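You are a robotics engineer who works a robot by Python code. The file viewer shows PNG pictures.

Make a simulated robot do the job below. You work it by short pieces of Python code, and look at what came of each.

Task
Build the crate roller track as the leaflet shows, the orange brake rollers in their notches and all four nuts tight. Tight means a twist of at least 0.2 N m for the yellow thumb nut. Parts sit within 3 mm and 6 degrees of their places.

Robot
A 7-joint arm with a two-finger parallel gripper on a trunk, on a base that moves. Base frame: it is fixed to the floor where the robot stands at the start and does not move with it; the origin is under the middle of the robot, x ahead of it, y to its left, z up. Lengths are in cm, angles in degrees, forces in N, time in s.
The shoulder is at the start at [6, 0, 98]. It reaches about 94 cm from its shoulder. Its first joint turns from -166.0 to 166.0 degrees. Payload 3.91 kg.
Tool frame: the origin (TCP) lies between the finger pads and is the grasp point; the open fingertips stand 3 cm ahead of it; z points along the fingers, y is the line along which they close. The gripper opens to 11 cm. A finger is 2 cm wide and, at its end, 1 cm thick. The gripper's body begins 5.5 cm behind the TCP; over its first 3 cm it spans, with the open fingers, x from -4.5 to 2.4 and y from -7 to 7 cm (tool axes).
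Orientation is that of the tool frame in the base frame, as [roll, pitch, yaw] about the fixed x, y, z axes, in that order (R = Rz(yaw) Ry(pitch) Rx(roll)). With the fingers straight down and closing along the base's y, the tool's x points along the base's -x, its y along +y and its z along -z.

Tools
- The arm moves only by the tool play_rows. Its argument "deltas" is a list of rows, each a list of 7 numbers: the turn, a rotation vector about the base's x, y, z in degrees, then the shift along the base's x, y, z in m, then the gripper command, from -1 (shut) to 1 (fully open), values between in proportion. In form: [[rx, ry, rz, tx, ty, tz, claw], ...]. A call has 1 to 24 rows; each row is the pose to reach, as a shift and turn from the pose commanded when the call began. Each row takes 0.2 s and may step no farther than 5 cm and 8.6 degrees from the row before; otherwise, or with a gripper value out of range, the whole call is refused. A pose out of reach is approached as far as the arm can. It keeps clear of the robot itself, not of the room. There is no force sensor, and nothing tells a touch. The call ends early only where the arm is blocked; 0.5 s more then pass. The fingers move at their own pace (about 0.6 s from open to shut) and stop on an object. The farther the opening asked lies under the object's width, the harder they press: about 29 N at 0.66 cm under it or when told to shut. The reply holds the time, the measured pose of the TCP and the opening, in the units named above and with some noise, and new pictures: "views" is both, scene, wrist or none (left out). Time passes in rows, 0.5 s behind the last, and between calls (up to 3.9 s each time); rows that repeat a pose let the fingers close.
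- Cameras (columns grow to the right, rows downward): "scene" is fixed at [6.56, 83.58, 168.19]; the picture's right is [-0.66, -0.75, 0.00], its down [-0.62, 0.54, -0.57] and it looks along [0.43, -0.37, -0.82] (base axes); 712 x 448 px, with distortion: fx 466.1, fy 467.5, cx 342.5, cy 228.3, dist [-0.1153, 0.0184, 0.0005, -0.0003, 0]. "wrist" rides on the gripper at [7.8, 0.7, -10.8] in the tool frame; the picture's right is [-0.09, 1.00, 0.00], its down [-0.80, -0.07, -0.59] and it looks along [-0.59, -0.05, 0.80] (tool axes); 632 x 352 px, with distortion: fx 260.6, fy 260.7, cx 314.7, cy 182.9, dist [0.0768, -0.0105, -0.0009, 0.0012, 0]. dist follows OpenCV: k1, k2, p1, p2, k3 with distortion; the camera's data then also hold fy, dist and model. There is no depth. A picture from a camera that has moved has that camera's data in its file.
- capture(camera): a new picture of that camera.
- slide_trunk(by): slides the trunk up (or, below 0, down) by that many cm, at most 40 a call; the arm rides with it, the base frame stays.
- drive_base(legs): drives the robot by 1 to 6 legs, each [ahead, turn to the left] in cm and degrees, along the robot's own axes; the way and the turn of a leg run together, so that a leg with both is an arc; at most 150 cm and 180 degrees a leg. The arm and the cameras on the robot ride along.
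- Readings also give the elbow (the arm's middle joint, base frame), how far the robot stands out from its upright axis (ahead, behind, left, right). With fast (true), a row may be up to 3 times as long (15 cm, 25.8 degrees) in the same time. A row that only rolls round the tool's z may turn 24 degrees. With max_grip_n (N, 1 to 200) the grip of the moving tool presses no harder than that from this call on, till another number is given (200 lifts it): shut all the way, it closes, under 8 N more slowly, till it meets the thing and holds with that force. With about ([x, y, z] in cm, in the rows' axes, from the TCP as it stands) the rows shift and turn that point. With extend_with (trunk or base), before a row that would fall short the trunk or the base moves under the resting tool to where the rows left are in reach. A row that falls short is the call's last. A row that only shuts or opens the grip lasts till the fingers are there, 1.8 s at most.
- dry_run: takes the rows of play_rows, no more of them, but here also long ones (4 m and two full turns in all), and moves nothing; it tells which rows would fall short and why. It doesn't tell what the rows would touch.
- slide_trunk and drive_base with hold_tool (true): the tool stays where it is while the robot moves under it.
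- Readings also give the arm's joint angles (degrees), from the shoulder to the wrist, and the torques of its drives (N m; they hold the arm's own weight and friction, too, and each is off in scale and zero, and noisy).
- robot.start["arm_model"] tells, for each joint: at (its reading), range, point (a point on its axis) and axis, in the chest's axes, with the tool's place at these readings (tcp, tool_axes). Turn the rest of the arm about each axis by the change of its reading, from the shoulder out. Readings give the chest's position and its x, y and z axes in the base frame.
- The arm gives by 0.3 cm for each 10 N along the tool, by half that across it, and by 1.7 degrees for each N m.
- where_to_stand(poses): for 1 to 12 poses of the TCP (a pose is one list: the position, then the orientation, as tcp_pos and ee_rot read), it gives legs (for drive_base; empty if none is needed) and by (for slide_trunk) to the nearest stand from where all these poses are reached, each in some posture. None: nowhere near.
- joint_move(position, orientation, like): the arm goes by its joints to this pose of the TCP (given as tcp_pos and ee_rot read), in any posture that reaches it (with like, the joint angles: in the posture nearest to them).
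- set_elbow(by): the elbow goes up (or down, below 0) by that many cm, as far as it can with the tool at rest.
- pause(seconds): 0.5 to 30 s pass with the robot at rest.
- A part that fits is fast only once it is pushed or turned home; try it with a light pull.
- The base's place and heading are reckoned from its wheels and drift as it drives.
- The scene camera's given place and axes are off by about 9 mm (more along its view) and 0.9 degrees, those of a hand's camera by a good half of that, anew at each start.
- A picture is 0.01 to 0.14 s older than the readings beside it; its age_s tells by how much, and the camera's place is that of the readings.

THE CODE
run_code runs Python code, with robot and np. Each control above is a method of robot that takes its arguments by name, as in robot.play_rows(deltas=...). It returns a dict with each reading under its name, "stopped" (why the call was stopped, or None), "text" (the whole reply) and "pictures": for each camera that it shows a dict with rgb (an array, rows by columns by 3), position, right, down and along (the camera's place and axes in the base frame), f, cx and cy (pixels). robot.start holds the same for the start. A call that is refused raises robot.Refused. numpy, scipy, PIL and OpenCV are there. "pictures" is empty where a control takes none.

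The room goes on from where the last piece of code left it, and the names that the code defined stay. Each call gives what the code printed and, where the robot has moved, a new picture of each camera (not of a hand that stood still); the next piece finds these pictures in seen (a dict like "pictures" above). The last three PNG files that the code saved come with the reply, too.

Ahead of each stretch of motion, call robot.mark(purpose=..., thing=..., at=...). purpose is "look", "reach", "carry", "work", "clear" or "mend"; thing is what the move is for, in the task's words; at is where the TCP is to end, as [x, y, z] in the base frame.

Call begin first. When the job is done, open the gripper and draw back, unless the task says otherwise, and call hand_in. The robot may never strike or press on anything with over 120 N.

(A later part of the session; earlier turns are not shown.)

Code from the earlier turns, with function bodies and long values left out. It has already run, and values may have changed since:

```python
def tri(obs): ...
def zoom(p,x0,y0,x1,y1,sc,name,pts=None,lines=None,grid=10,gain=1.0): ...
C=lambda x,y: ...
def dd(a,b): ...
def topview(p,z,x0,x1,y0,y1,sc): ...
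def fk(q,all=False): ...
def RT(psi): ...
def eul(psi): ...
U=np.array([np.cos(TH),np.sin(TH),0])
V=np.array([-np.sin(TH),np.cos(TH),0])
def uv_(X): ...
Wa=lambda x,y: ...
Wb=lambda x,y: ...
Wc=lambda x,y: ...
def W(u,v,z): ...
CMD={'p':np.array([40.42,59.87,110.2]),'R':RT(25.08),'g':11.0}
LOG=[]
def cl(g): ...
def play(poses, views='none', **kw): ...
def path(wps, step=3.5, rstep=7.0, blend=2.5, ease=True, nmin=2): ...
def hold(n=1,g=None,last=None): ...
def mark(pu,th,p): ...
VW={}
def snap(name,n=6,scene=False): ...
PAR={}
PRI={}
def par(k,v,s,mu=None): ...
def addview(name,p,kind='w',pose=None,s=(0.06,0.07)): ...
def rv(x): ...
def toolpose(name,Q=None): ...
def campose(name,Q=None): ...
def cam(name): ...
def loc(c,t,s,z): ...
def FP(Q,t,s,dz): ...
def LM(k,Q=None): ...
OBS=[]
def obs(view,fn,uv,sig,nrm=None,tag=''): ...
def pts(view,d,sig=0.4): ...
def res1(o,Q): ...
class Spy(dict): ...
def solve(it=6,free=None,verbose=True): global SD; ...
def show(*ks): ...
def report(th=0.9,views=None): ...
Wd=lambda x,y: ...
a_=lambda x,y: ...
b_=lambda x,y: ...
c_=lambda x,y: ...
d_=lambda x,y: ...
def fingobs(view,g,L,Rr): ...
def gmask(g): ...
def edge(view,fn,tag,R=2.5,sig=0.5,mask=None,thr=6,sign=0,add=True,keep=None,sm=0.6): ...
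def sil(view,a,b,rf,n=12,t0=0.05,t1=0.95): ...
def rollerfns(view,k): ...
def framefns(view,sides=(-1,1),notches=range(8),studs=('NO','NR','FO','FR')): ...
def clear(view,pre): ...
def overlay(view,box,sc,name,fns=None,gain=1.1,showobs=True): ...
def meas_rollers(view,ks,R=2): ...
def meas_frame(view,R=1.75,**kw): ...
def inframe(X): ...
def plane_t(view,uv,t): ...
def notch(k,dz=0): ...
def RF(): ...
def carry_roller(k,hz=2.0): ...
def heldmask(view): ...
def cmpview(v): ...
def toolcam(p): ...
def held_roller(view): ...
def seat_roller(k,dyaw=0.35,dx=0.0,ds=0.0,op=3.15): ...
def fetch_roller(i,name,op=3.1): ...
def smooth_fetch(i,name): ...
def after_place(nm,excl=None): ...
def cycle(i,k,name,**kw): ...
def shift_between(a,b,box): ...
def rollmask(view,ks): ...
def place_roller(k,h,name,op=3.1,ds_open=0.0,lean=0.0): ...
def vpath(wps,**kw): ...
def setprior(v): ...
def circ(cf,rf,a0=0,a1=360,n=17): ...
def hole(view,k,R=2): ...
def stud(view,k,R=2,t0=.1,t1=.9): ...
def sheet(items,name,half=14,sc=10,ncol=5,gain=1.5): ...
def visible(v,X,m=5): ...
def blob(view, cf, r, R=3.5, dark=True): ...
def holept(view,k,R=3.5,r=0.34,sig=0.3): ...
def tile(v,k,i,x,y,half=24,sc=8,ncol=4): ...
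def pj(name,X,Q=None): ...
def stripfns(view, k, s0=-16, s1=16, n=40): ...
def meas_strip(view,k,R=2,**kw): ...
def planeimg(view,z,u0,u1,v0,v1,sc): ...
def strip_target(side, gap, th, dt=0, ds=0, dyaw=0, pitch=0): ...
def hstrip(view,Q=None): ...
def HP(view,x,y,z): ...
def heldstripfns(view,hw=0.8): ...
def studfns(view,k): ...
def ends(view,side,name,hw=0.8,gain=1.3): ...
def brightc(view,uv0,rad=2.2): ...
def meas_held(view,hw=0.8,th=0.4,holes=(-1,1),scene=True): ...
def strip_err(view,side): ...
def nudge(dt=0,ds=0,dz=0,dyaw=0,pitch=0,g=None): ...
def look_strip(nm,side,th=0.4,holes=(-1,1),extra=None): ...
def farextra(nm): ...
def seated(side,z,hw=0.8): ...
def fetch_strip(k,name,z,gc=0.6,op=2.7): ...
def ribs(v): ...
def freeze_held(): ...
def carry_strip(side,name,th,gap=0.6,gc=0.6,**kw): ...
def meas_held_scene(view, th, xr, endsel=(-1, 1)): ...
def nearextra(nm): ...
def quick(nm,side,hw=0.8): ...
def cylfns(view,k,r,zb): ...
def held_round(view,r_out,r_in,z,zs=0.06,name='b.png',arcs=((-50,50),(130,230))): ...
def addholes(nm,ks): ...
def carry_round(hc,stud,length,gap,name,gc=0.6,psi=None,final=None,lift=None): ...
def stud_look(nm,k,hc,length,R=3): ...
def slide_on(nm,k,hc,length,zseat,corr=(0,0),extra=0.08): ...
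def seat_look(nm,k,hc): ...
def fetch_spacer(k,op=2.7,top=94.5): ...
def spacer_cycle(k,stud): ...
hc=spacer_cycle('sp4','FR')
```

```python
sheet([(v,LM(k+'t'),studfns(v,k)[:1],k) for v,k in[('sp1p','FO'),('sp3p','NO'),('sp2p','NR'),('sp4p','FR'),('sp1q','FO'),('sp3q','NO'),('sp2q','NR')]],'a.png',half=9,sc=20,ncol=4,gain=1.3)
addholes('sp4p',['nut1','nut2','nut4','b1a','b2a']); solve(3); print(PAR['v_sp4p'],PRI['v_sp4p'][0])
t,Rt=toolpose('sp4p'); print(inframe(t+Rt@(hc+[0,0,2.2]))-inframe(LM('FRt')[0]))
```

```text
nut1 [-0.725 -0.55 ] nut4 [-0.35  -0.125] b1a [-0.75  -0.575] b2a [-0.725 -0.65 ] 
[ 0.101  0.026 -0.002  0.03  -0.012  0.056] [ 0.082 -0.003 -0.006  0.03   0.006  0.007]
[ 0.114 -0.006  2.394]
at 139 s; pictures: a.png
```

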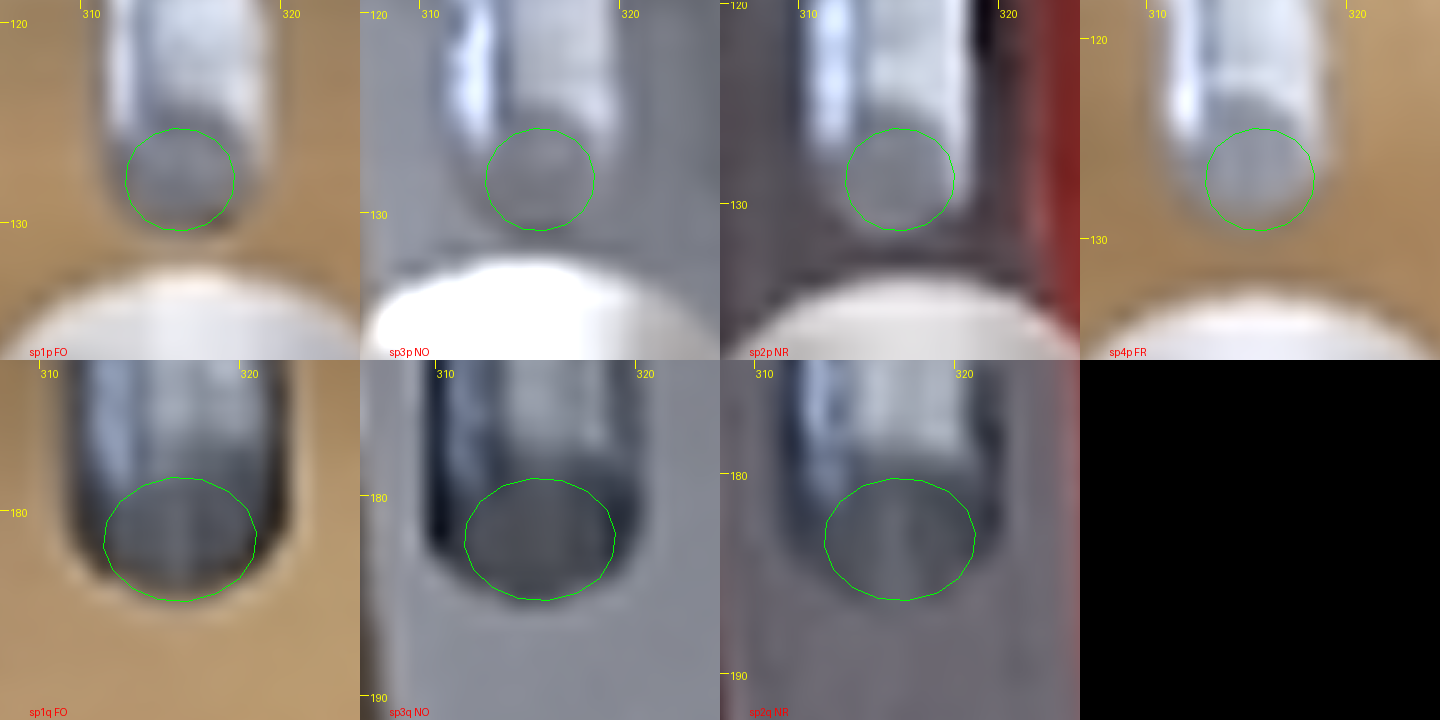

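```python
r=play(slide_on('sp4p','FR',hc,2.2,0.4,corr=(0.0,-0.015))); seat_look('sp4q','FR',hc)
addholes('sp1p',['nut2','nut3','nut4','b1b','b2b']); addholes('sp1q',['nut3']); solve(3)
show('b1','b2','zs','hd')
w=cam('sp1g'); zoom(w,0,185,110,285,12,'b.png',gain=1.3,lines=[pj('sp1g',loc(PAR[k],np.array([10,17.35,17.35,10,10,17.35,17.35]),np.array([.8,.8,-.8,-.8,.8,.8,-.8]),PAR['zs'][1]-np.array([0,0,0,0,.75,.75,.75]))) for k in('b1','b2')])
```

```text
t 141.6 uvz [73.871 56.064 88.17 ] err [ 0.218 -0.002  0.143] rot [-0.012 -0.2   -0.   ] open 1.47 stop None
   q [-20.0, 34.9, 15.8, 94.3, -11.4, 52.3, 44.1] tq [-0.97, -18.86, 2.18, -5.57, 0.26, 0.49, -0.06] chest z 97.92
sp4q cam in cmd tool [  7.406   0.634 -10.913] [-0.012 -0.036 -0.128]
nut3 [-0.1    0.175] nut4 [-0.7    0.175] b1b [-0.1   -0.175] b2b [-0.15  -0.275] 
nut3 [ 0.125 -0.175] 
b1 [ 77.042  35.537 114.527] +- [0.041 0.042 0.072]
b2 [ 80.467  37.198 114.518] +- [0.044 0.043 0.077]
zs [79.873 80.209 80.281 80.861] +- [0.086 0.09  0.089 0.089]
hd [ 0.36   0.83  17.4    0.388  0.356] +- [0.1   0.009 0.4   0.057 0.052]
at 142 s; pictures: scene, wrist, a.png, b.png
```

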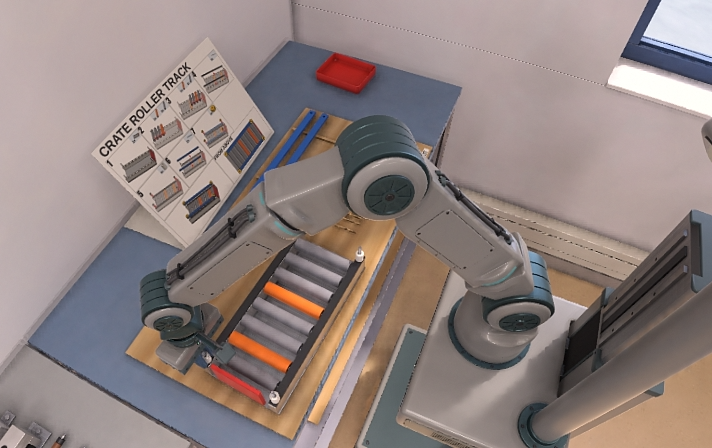

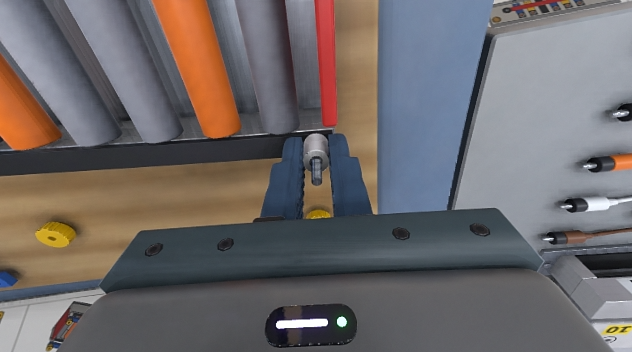

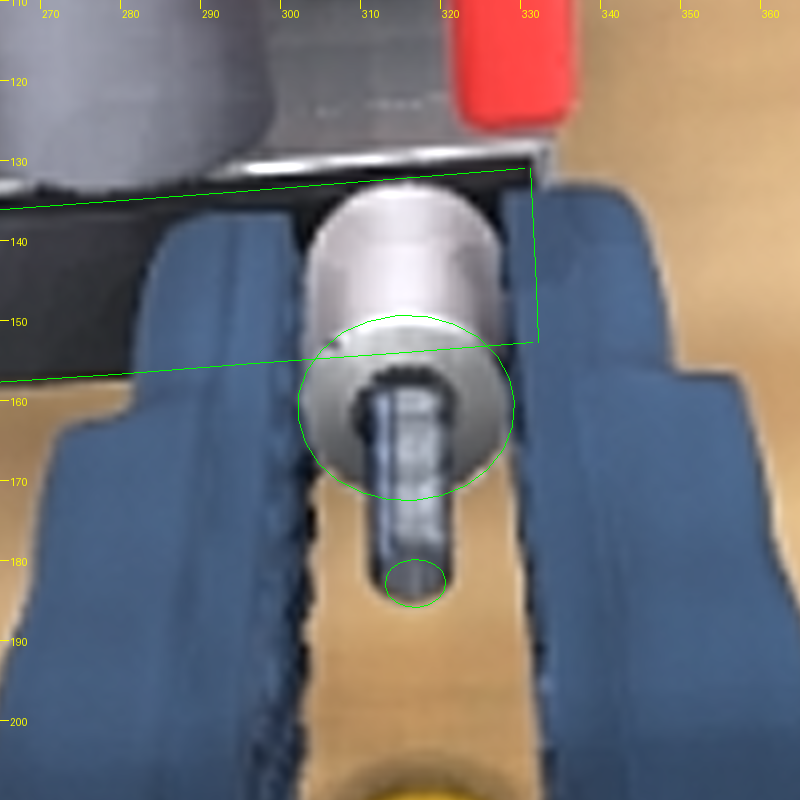

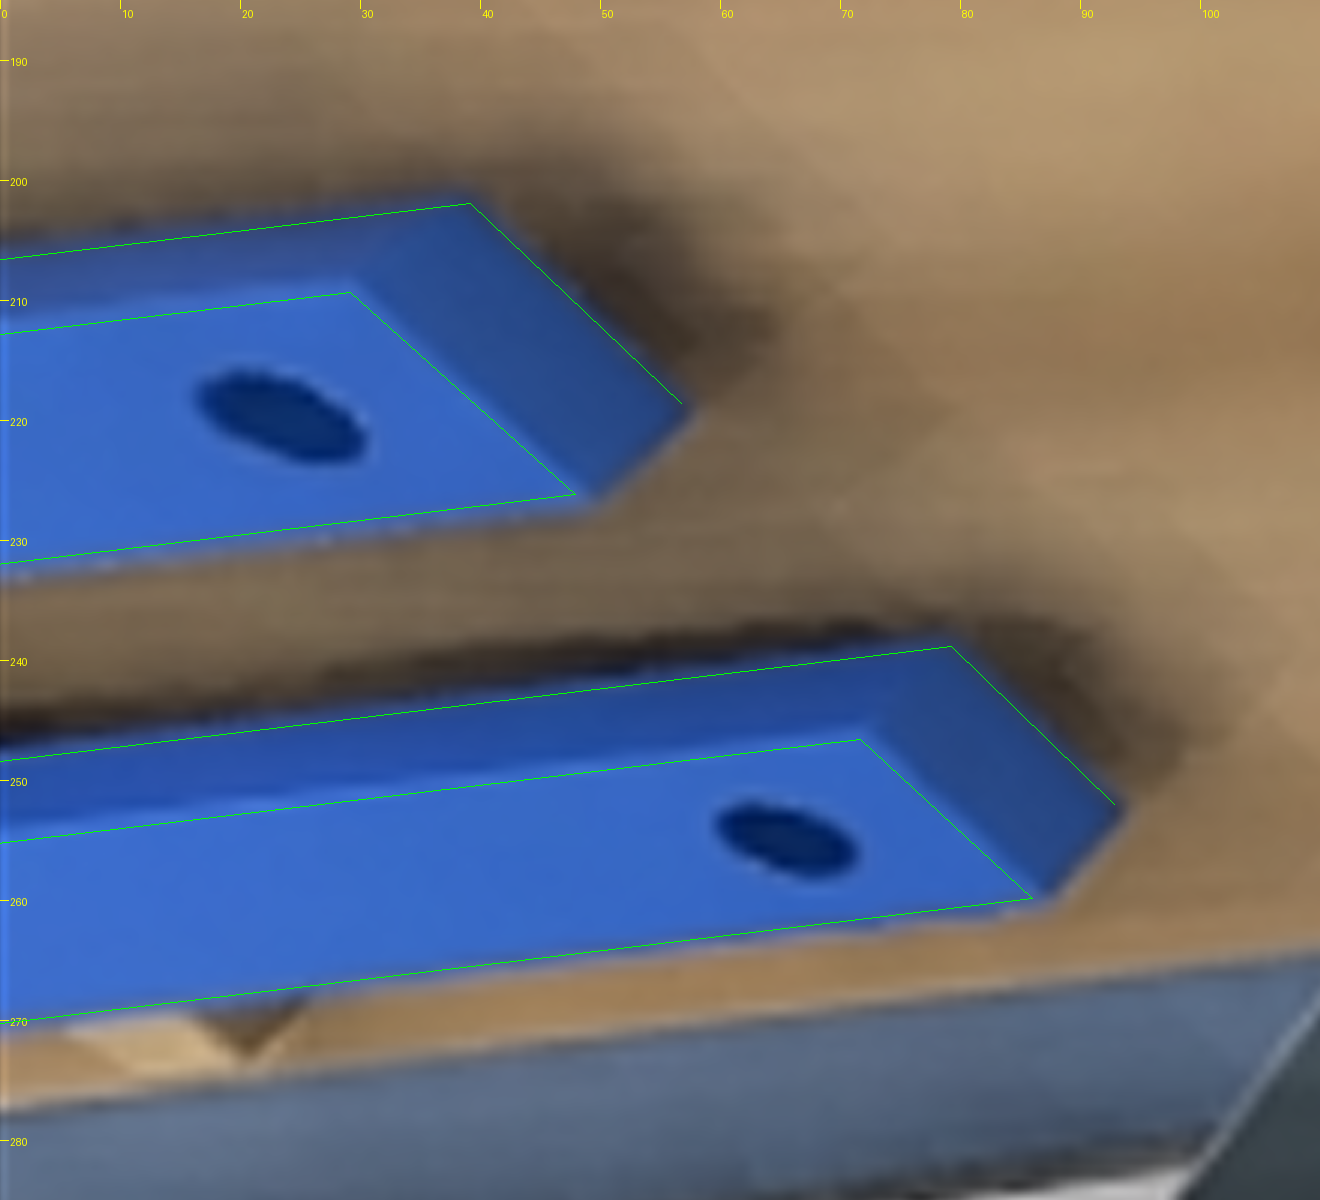

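```python
for a,b in [((115.5,66),(262.7,137.7)),((39.5,84),(250.5,121)),((131.5,205.5),(239,171))]:
    X,e=tri([(cam('K1h'),a),(cam('S0'),b)]); print('leaflet',uv_(X),np.round(e,2))
OBS[:]=[o for o in OBS if not o['tag'].startswith('Sb')]; solve(3); show('b1','b2'); print(uv_(LM('b1c')[0]),uv_(LM('b2c')[0]))
k='b1'; op=2.9; c=LM(k+'c')[0]; g=np.r_[c[:2],82.35]+V*0.1-U*0.1; Rs=RT(PAR[k][2]); p0=CMD['p']
mark('reach','blue rail',g)
st=(p0,CMD['R'],op)
ps=[st]+vpath([(np.r_[p0[:2],95],CMD['R'],op),(W(80,28,95),RT(68),op),(g+[0,0,10],Rs,op),(g,Rs,op)],blend=[2.8,8,4],start=st,rmax=8.3); print(len(ps))
ps+= [(g,Rs,op),(g,Rs,0.6)]
r=play(ps)
p=snap('B1g',8); addview('B1g',p); setprior('B1g'); 
t,R=toolpose('B1g'); HS=R.T@(LM('b1c')[0]-t); print('rail centre in tool',HS)
for v in('K1h','K1g','K2g','B1g'): ribs(v)
```

```text
leaflet [96.039 -1.924 79.791] [0.03 0.03]
leaflet [98.946 -1.837 84.702] [0.02 0.02]
leaflet [96.627 11.468 82.881] [2.65 2.65]
b1 [ 77.027  35.532 114.484] +- [0.052 0.043 0.079]
b2 [ 80.454  37.194 114.485] +- [0.054 0.043 0.088]
[84.827  0.39  80.2  ] [88.634  0.482 80.2  ]
21
t 147.3 uvz [84.976  0.397 82.19 ] err [ 0.249 -0.093 -0.16 ] rot [0.1   0.1   0.216] open 1.69 stop None
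   q [40.2, 53.6, 25.5, 72.6, -23.7, 59.1, -101.2] tq [-0.04, -24.88, 3.26, -7.42, -0.09, 0.0, -0.05] chest z 97.94
B1g cam in cmd tool [  7.911   0.125 -10.66 ] [-0.068 -0.133 -0.224]
rail centre in tool [-0.007  0.005  2.078]
K1h [-4.1  -1.48  0.12  2.74  4.34]
K1g [-5.66 -4.06 -1.4   0.22  2.88  4.52]
K2g [-1.44  0.2   2.84  4.48]
B1g [2.92 4.56]
at 147 s; pictures: scene, wrist
```

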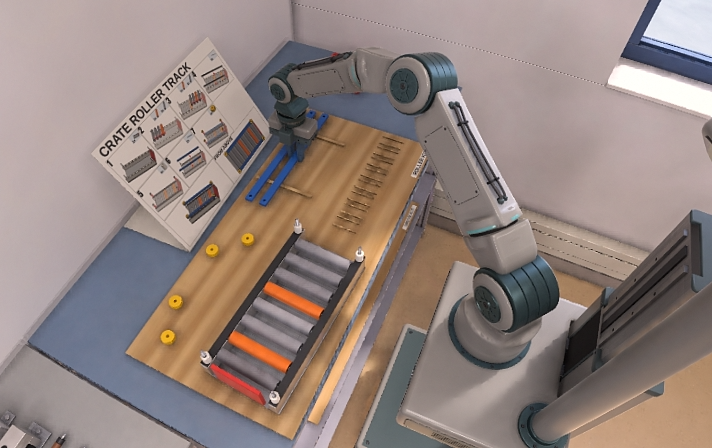

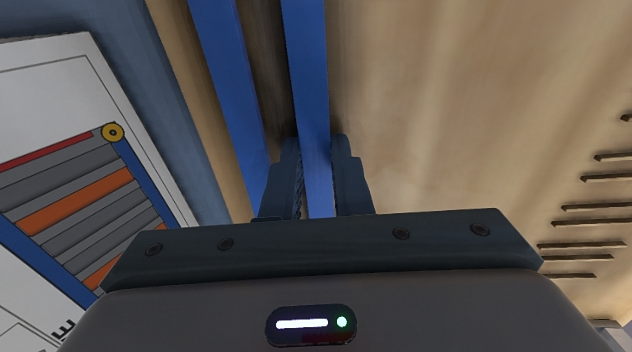

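```python
HS=np.array([-0.07,0,2.1]); par('hs',[HS[0],0,HS[2],0.03,0],[.07,.02,.07,.1,.3]); par('hw',[0.9],0.03); par('sb',[0.0,17.37],[0.05,0.04])
r=carry_strip(1,'blue rail onto the far studs',0.76,dt=-0.07,ds=0.02,dyaw=-0.18)
p=snap('B1p',8,scene=True); addview('B1p',p); setprior('B1p'); addview('B1p_s',VW['B1p_s'],'s')
addholes('B1p',['nut2','nut3']); meas_held('B1p',holes=()); meas_held_scene('B1p',0.76,[(-15,-7),(9,15)],(1,))
solve(5); strip_err('B1p',1); show('hs','hw','sb'); print(PAR['v_B1p'],PRI['v_B1p'][0]); report(0.4,['B1p','B1p_s'])
ends('B1p','F','a.png',hw=0.9)
```

```text
19
t 151.4 uvz [72.872 39.717 92.02 ] err [ 0.132 -0.007  0.077] rot [-0.106 -0.093  0.044] open 1.69 stop None
   q [12.7, 24.8, 34.4, 108.4, -17.6, 52.1, -55.6] tq [-0.33, -15.78, 2.29, -6.97, -0.13, -0.03, -0.06] chest z 97.91
B1p cam in cmd tool [  7.742   0.343 -10.807] [ 0.009  0.084 -0.012]
nut2 [ 0.5 -0. ] nut3 [ 0.475 -0.225] 
hole 1 offset t,s, top above stud [-0.09  -0.089  1.528]
hole -1 offset t,s, top above stud [ 0.091 -0.089  1.561]
hs [-0.029 -0.     2.043  0.131 -0.134] +- [0.055 0.012 0.06  0.075 0.195]
hw [0.89] +- [0.006]
sb [-0.01  17.383] +- [0.014 0.037]
[ 0.081 -0.036  0.042 -0.061 -0.056  0.018] [ 0.058 -0.043  0.018 -0.075 -0.062  0.043]
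at 151 s; pictures: scene, wrist, a.png
```

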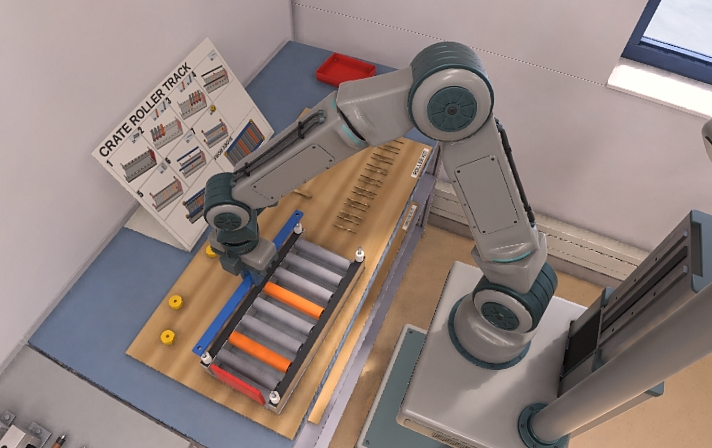

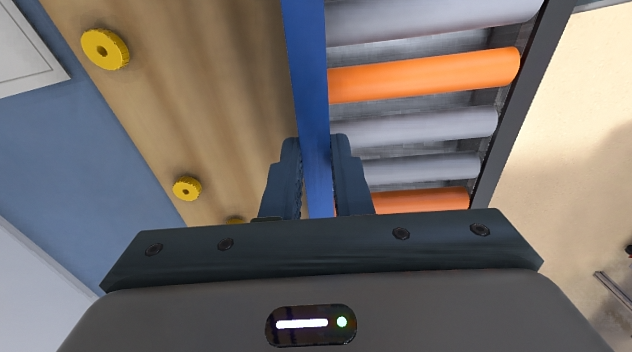

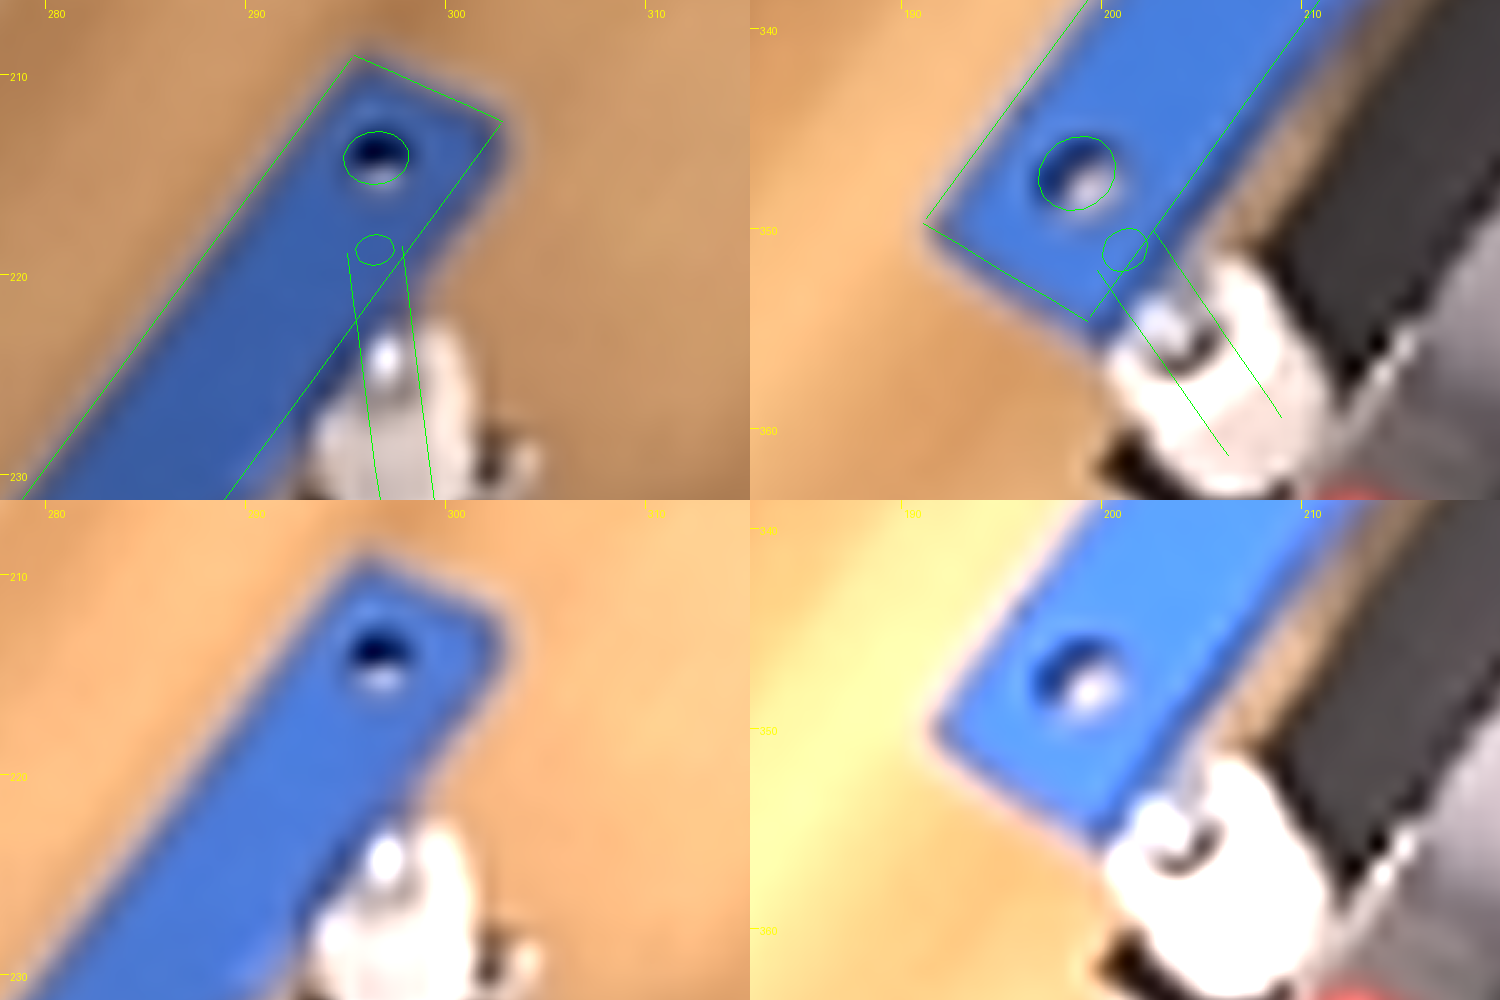

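```python
r=play([nudge(0,0.07,-0.25,0.33),nudge(0,0.07,-0.5,0.33)])
def look_blue(nm,side,xr,en):
    p=snap(nm,8,scene=True); addview(nm,p); setprior(nm); addview(nm+'_s',VW[nm+'_s'],'s')
    addholes(nm,['nut2','nut3','nut4'][:2 if side>0 else 3]); meas_held(nm,holes=()); meas_held_scene(nm,0.76,xr,en)
    solve(5); strip_err(nm,side); show('hs'); print(PAR['v_'+nm],PRI['v_'+nm][0]); report(0.4,[nm,nm+'_s']); ends(nm,'F' if side>0 else 'N','a.png',hw=0.9)
look_blue('B1q',1,[(-14,-7),(9,14)],(1,))
```

```text
t 152.1 uvz [72.817 39.742 91.45 ] err [ 0.073 -0.052  0.007] rot [-0.106 -0.094 -0.286] open 1.69 stop None
   q [12.4, 25.3, 34.1, 108.7, -18.0, 51.4, -55.2] tq [-0.21, -15.78, 2.24, -6.83, -0.13, -0.07, -0.01] chest z 97.91
B1q cam in cmd tool [  7.804   0.46  -10.727] [-0.001  0.054  0.292]
nut2 [0.45 0.3 ] nut3 [0.225 0.3  ] 
hole 1 offset t,s, top above stud [-0.127 -0.065  0.946]
hole -1 offset t,s, top above stud [ 0.012 -0.065  0.961]
hs [-0.029 -0.     2.054  0.126 -0.119] +- [0.052 0.011 0.059 0.07  0.176]
[ 0.042 -0.1   -0.019 -0.071 -0.077 -0.244] [ 0.037 -0.08  -0.019 -0.064 -0.053 -0.242]
 big B1q_s hs_l1 (16, np.float64(-0.27), np.float64(0.32))
 big B1q_s hs_l1 (12, np.float64(-0.2), np.float64(0.38))
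at 152 s; pictures: scene, wrist, a.png
```

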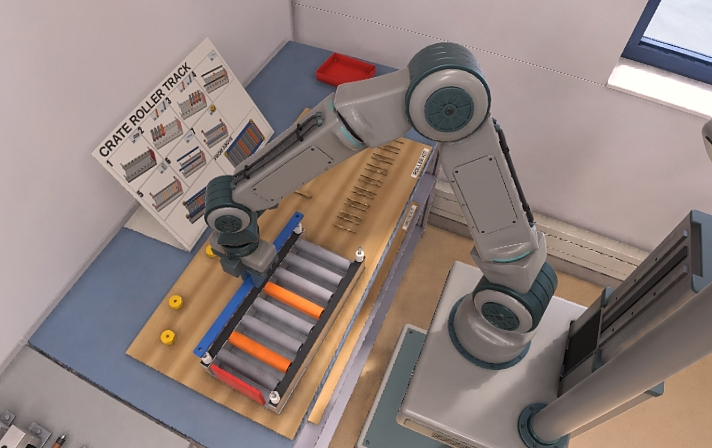

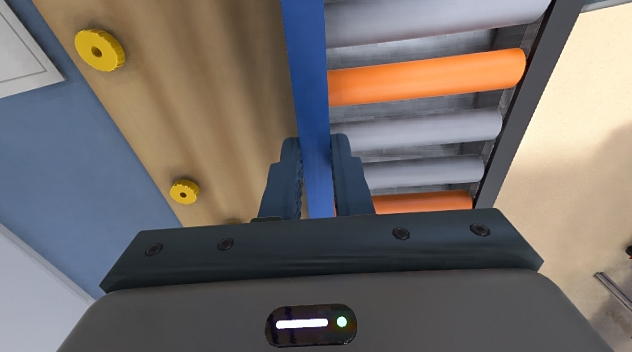

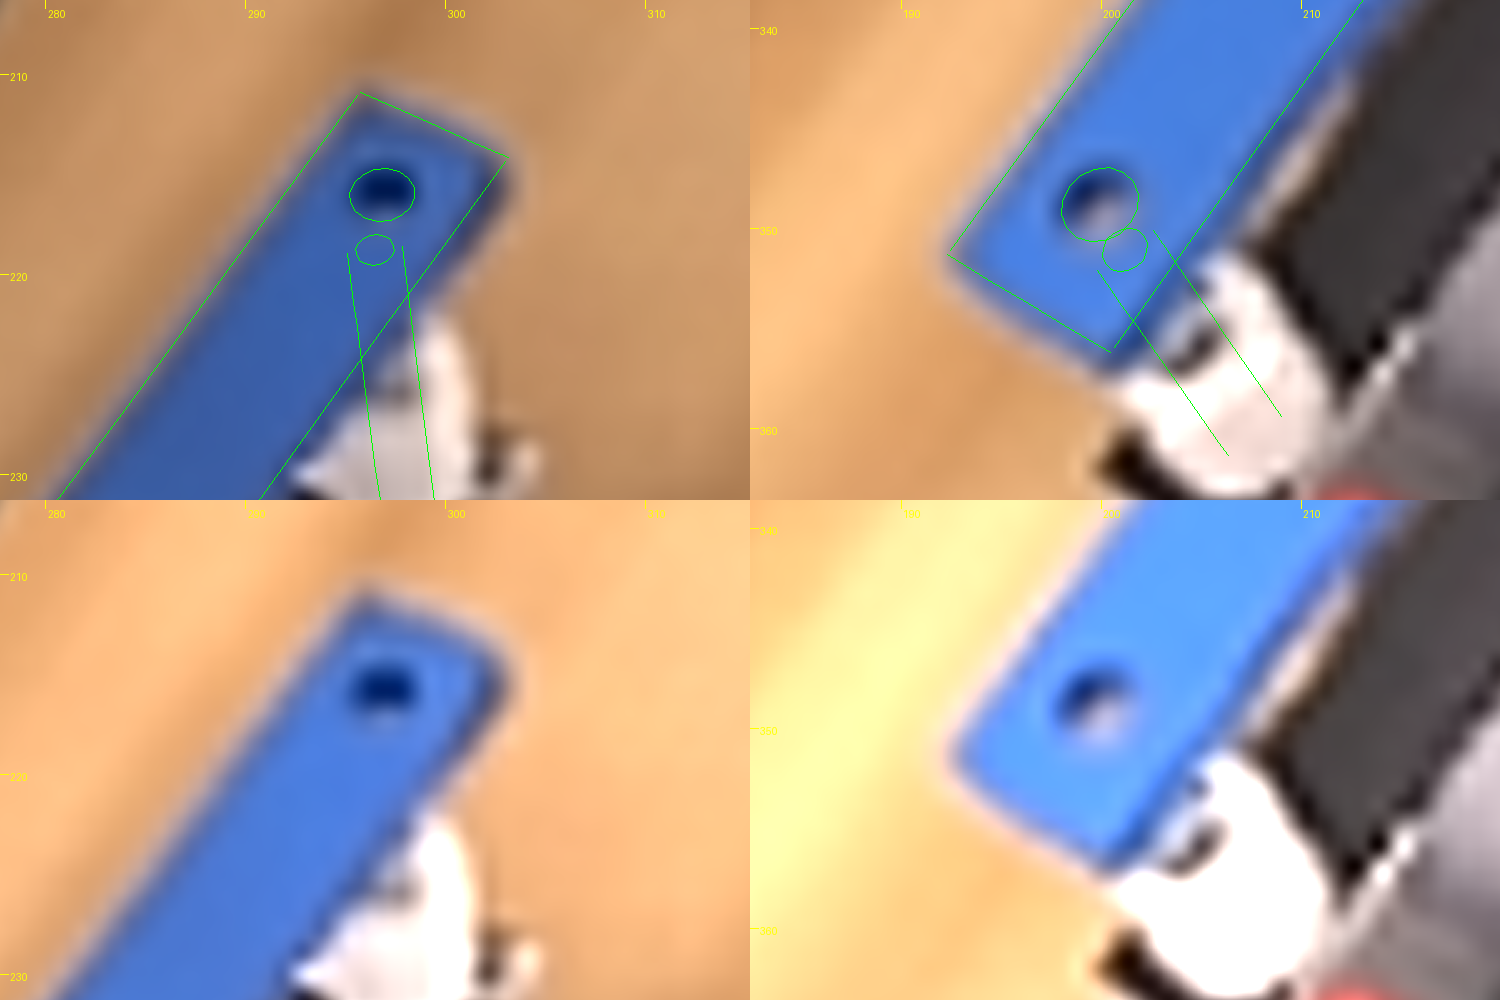

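```python
r=play([nudge(0.055,0.055,dz,0.24) for dz in(-0.02,-0.12,-0.3,-0.6,-1.0,-1.3)])
quick('B1r',1,hw=0.9)
```

```text
t 153.7 uvz [72.89  39.829 90.21 ] err [ 0.088 -0.016  0.067] rot [-0.089  0.205 -0.026] open 1.69 stop None
   q [11.8, 26.6, 33.5, 109.3, -19.0, 49.7, -54.8] tq [-0.04, -16.39, 2.7, -6.92, -0.14, 0.03, -0.09] chest z 97.91
B1r cam in cmd tool [  7.757   0.391 -10.837] [-0.163  0.107  0.008]
hole 1 offset t,s, top above stud [ 0.061  0.031 -0.31 ]
hole -1 offset t,s, top above stud [-0.077  0.03  -0.301]
at 154 s; pictures: scene, wrist, a.png
```

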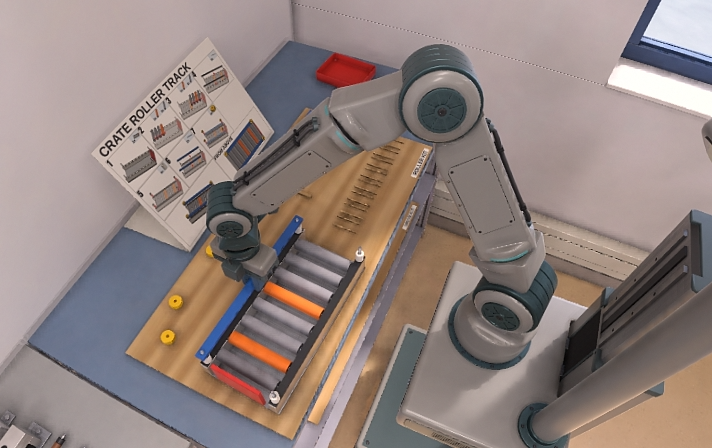

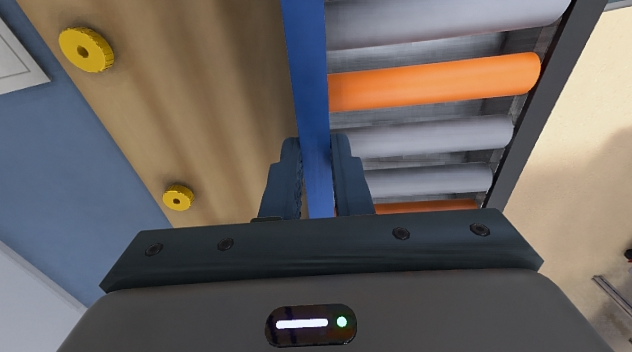

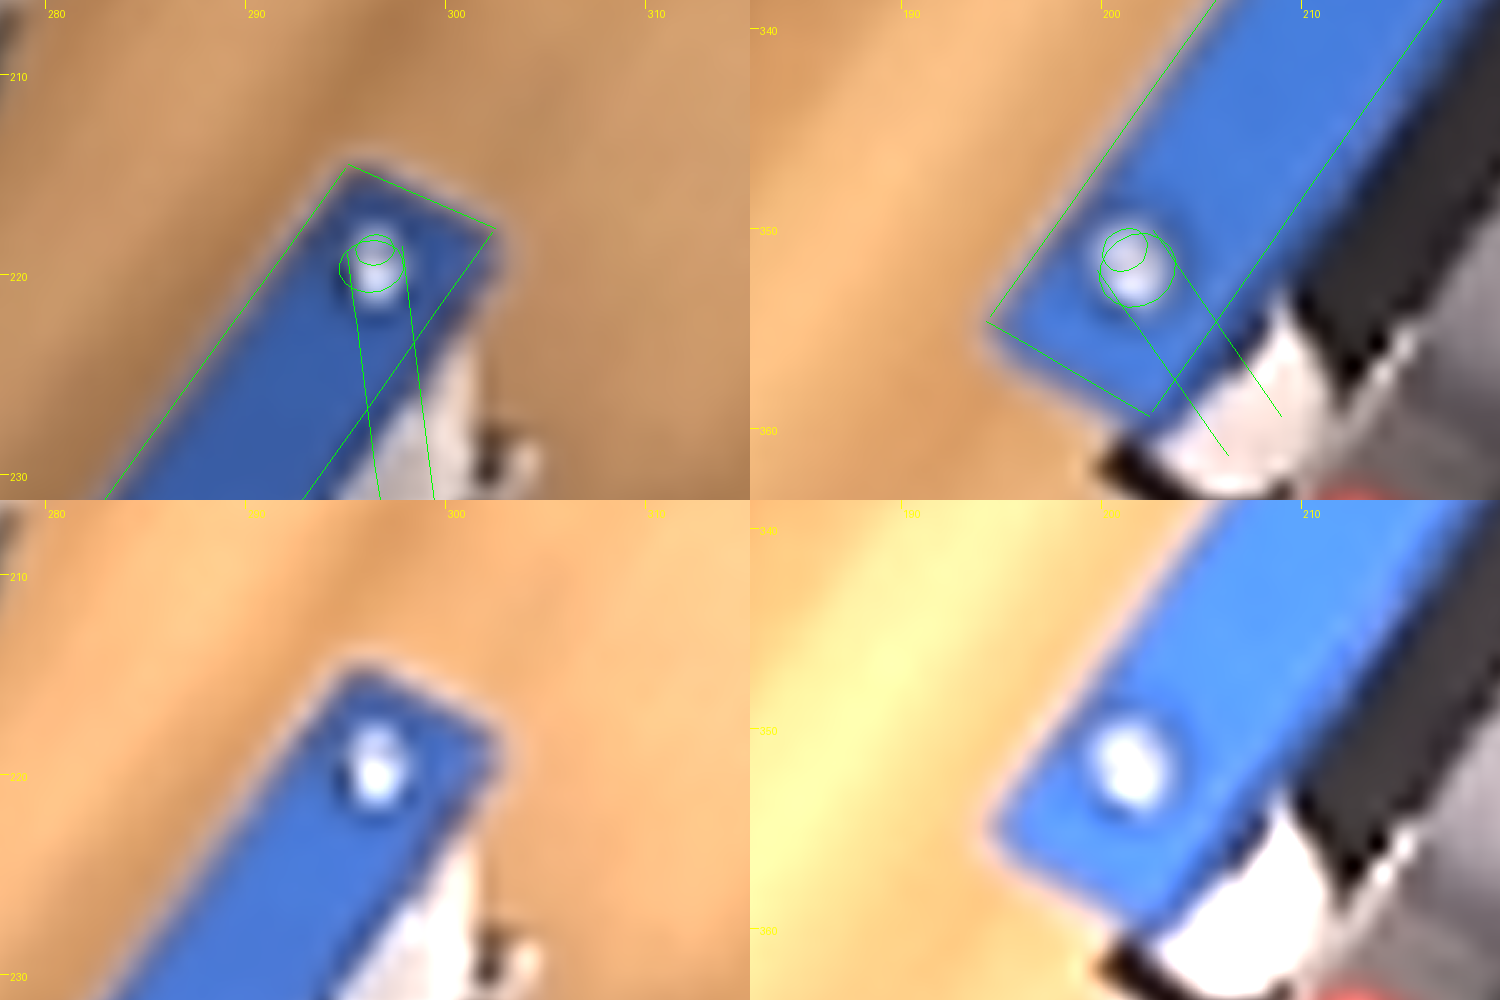

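```python
freeze_held()
e=nudge(0,0,-0.95,-0.15); op=2.9
r=play([nudge(0,0,-0.55,-0.1),e,e,(e[0],e[1],op)])
k='b2'; c=LM(k+'c')[0]; g=np.r_[c[:2],82.4]+V*0.15-U*0.12; Rs=RT(PAR[k][2]); p0=CMD['p']
mark('reach','second blue rail',g)
ps=vpath([(np.r_[p0[:2],95.5],CMD['R'],op),(W(85,12,95),Rs,op),(g+[0,0,9],Rs,op),(g,Rs,op)],blend=[3,5,3.5]); print(len(ps))
r=play(ps+[(g,Rs,op),(g,Rs,0.6)])
p=snap('B2g',8,scene=True); addview('B2g',p); setprior('B2g'); addview('B2g_s',VW['B2g_s'],'s')
t,R=toolpose('B2g'); HS=R.T@(LM('b2c')[0]-t); print('rail centre in tool',HS)
overlay('B2g_s',(180,205,320,385),6,'a.png',seated(1,3.36,0.9),showobs=False,gain=1.2)
```

```text
t 154.9 uvz [72.89  39.829 89.1  ] err [ 0.088 -0.016 -0.093] rot [-0.094  0.106  0.124] open 2.9 stop None
   q [11.3, 27.5, 33.0, 109.8, -19.8, 48.4, -54.2] tq [-0.38, -15.7, 2.33, -6.5, -0.12, -0.04, -0.02] chest z 97.91
17
t 159.1 uvz [88.795  0.723 82.4  ] err [0.272 0.08  0.   ] rot [ 0.     0.1   -0.105] open 1.72 stop None
   q [36.5, 58.7, 25.4, 61.6, -24.0, 64.5, -101.0] tq [0.04, -25.57, 3.09, -7.07, -0.08, -0.06, -0.08] chest z 97.9
B2g cam in cmd tool [  7.776   0.408 -10.76 ] [0.062 0.066 0.224]
rail centre in tool [ 0.107 -0.063  2.261]
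at 159 s; pictures: scene, wrist, a.png
```

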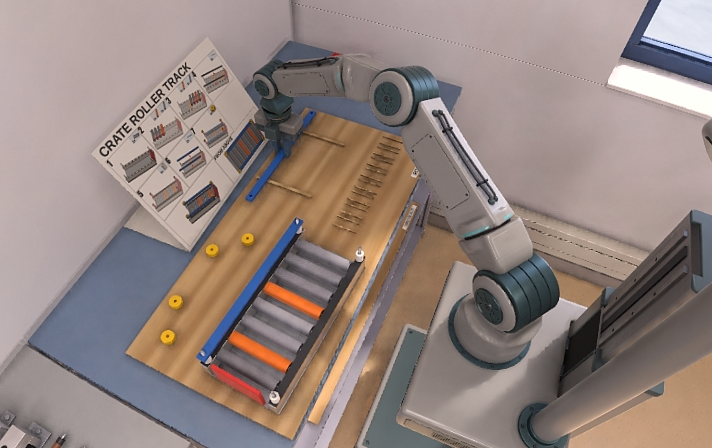

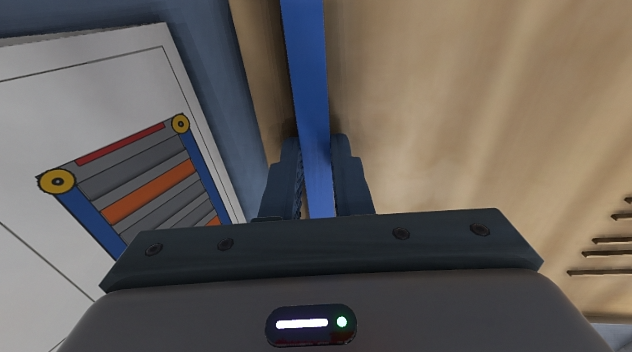

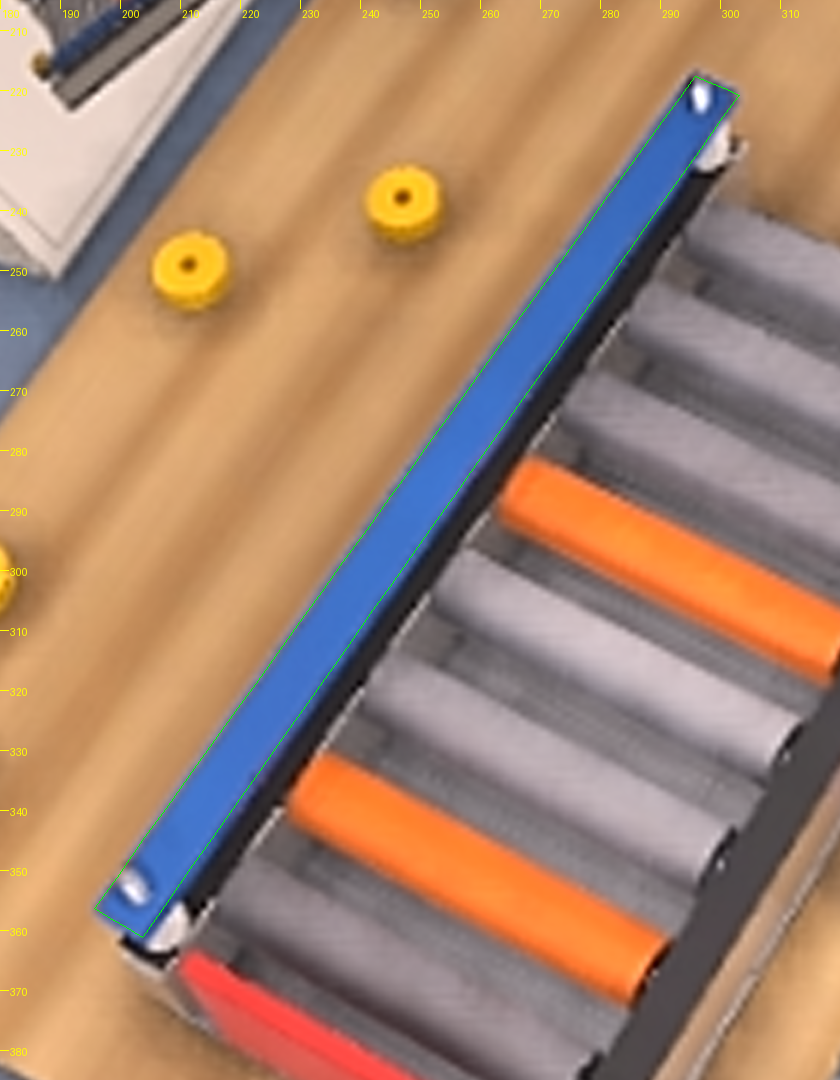

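```python
HS=np.array([0.08,0,2.22]); par('hs',[HS[0],0,HS[2],0.08,0],[.07,.02,.06,.1,.3])
r=carry_strip(-1,'blue rail onto the near studs',0.76,gap=0.45,dt=-0.03,ds=0.04,dyaw=0.0)
look_blue('B2p',-1,[(-16,-6),(11,14)],(-1,))
```

```text
21
t 163.6 uvz [58.203 40.929 91.94 ] err [0.164 0.122 0.093] rot [-0.   -0.   -0.16] open 1.72 stop None
   q [20.0, 6.0, 45.6, 133.0, -6.3, 42.9, -55.7] tq [-0.25, -7.9, 0.51, -6.54, -0.12, -0.05, -0.05] chest z 97.9
B2p cam in cmd tool [  7.671   0.413 -10.893] [0.131 0.023 0.211]
nut3 [-0.275 -0.975] 
hole 1 offset t,s, top above stud [-0.04   0.058  1.205]
hole -1 offset t,s, top above stud [0.012 0.058 1.176]
hs [ 0.087 -0.005  2.227  0.012  0.051] +- [0.05  0.011 0.057 0.071 0.25 ]
[ 0.006  0.033  0.07   0.023 -0.061 -0.105] [ 0.035  0.007  0.046 -0.004 -0.045 -0.149]
at 164 s; pictures: scene, wrist, a.png
```

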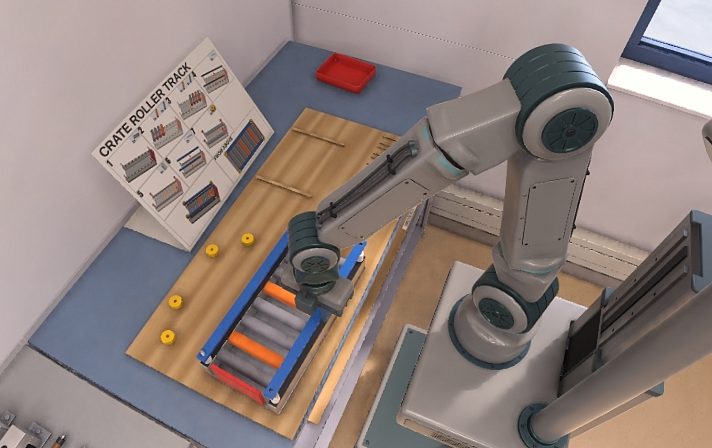

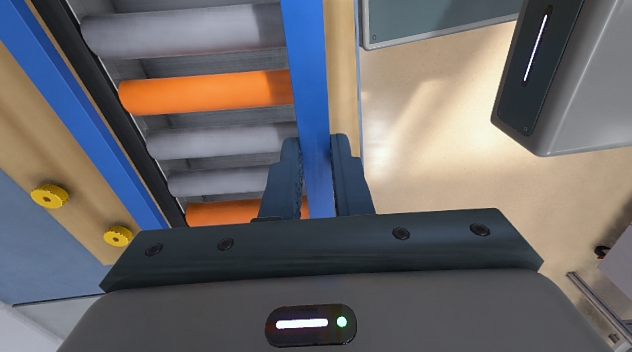

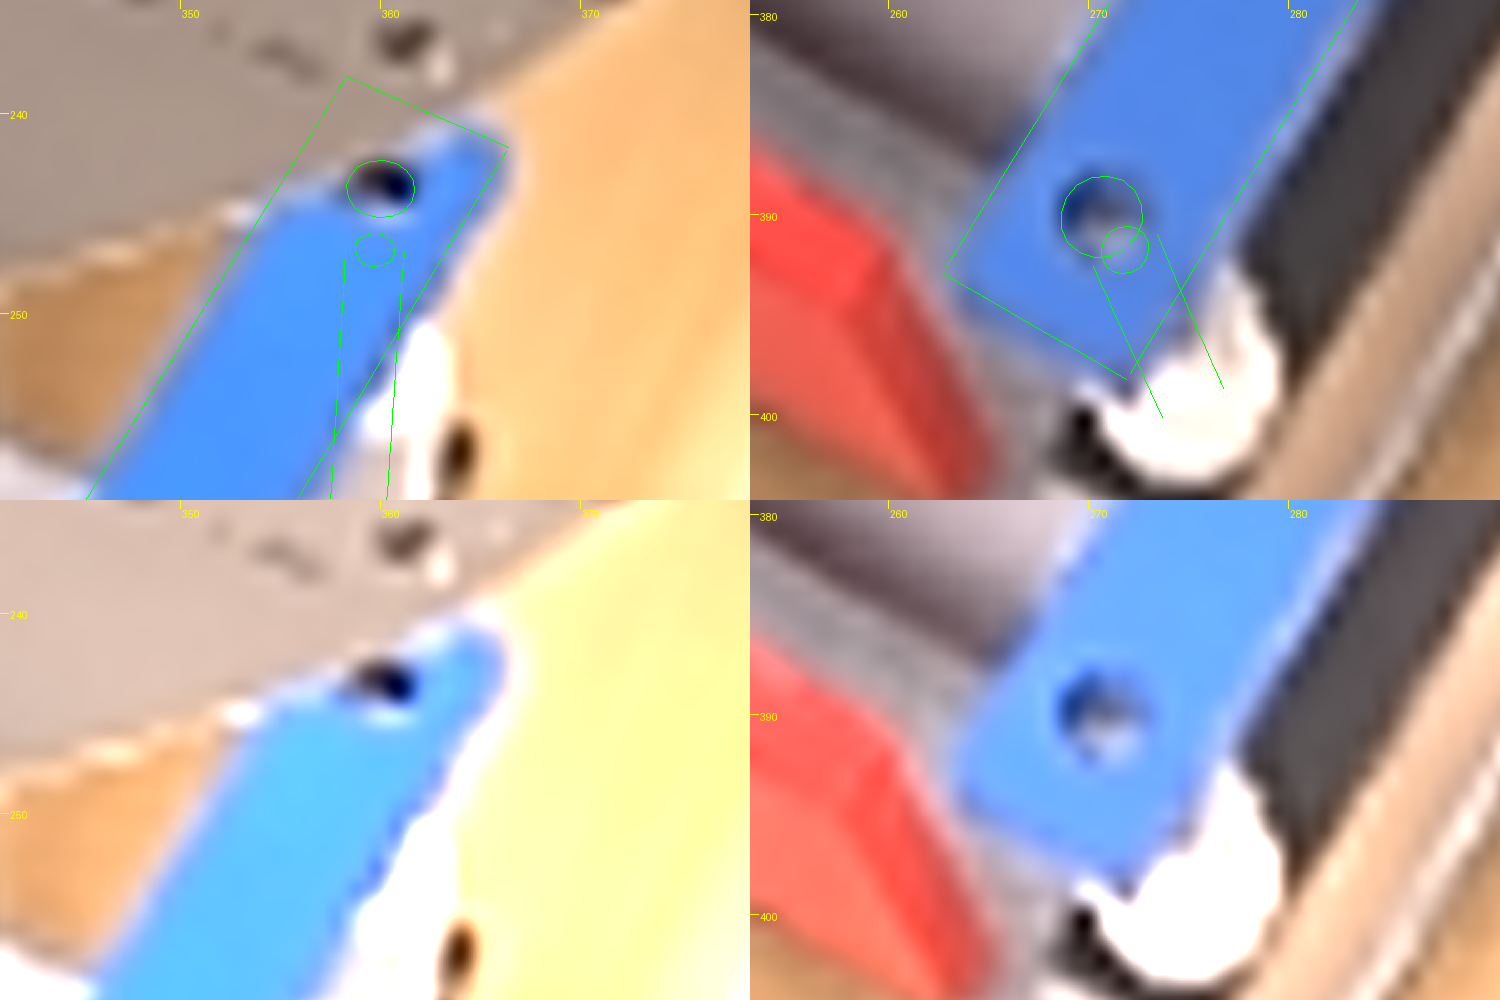

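```python
r=play([nudge(0.03,-0.04,dz,0.12) for dz in(-0.15,-0.35,-0.55,-0.8,-1.2,-1.6)])
quick('B2r',-1,hw=0.9)
```

```text
t 165.1 uvz [58.329 40.915 90.22 ] err [ 0.262  0.151 -0.027] rot [-0.   -0.   -0.28] open 1.72 stop None
   q [18.7, 8.8, 44.7, 134.1, -9.6, 40.1, -52.7] tq [-0.24, -8.68, 0.87, -6.19, -0.13, -0.05, -0.04] chest z 97.9
B2r cam in cmd tool [  7.749   0.344 -10.803] [ 0.094 -0.034  0.206]
hole 1 offset t,s, top above stud [ 0.055 -0.026 -0.472]
hole -1 offset t,s, top above stud [ 0.093 -0.026 -0.498]
at 165 s; pictures: scene, wrist, a.png
```

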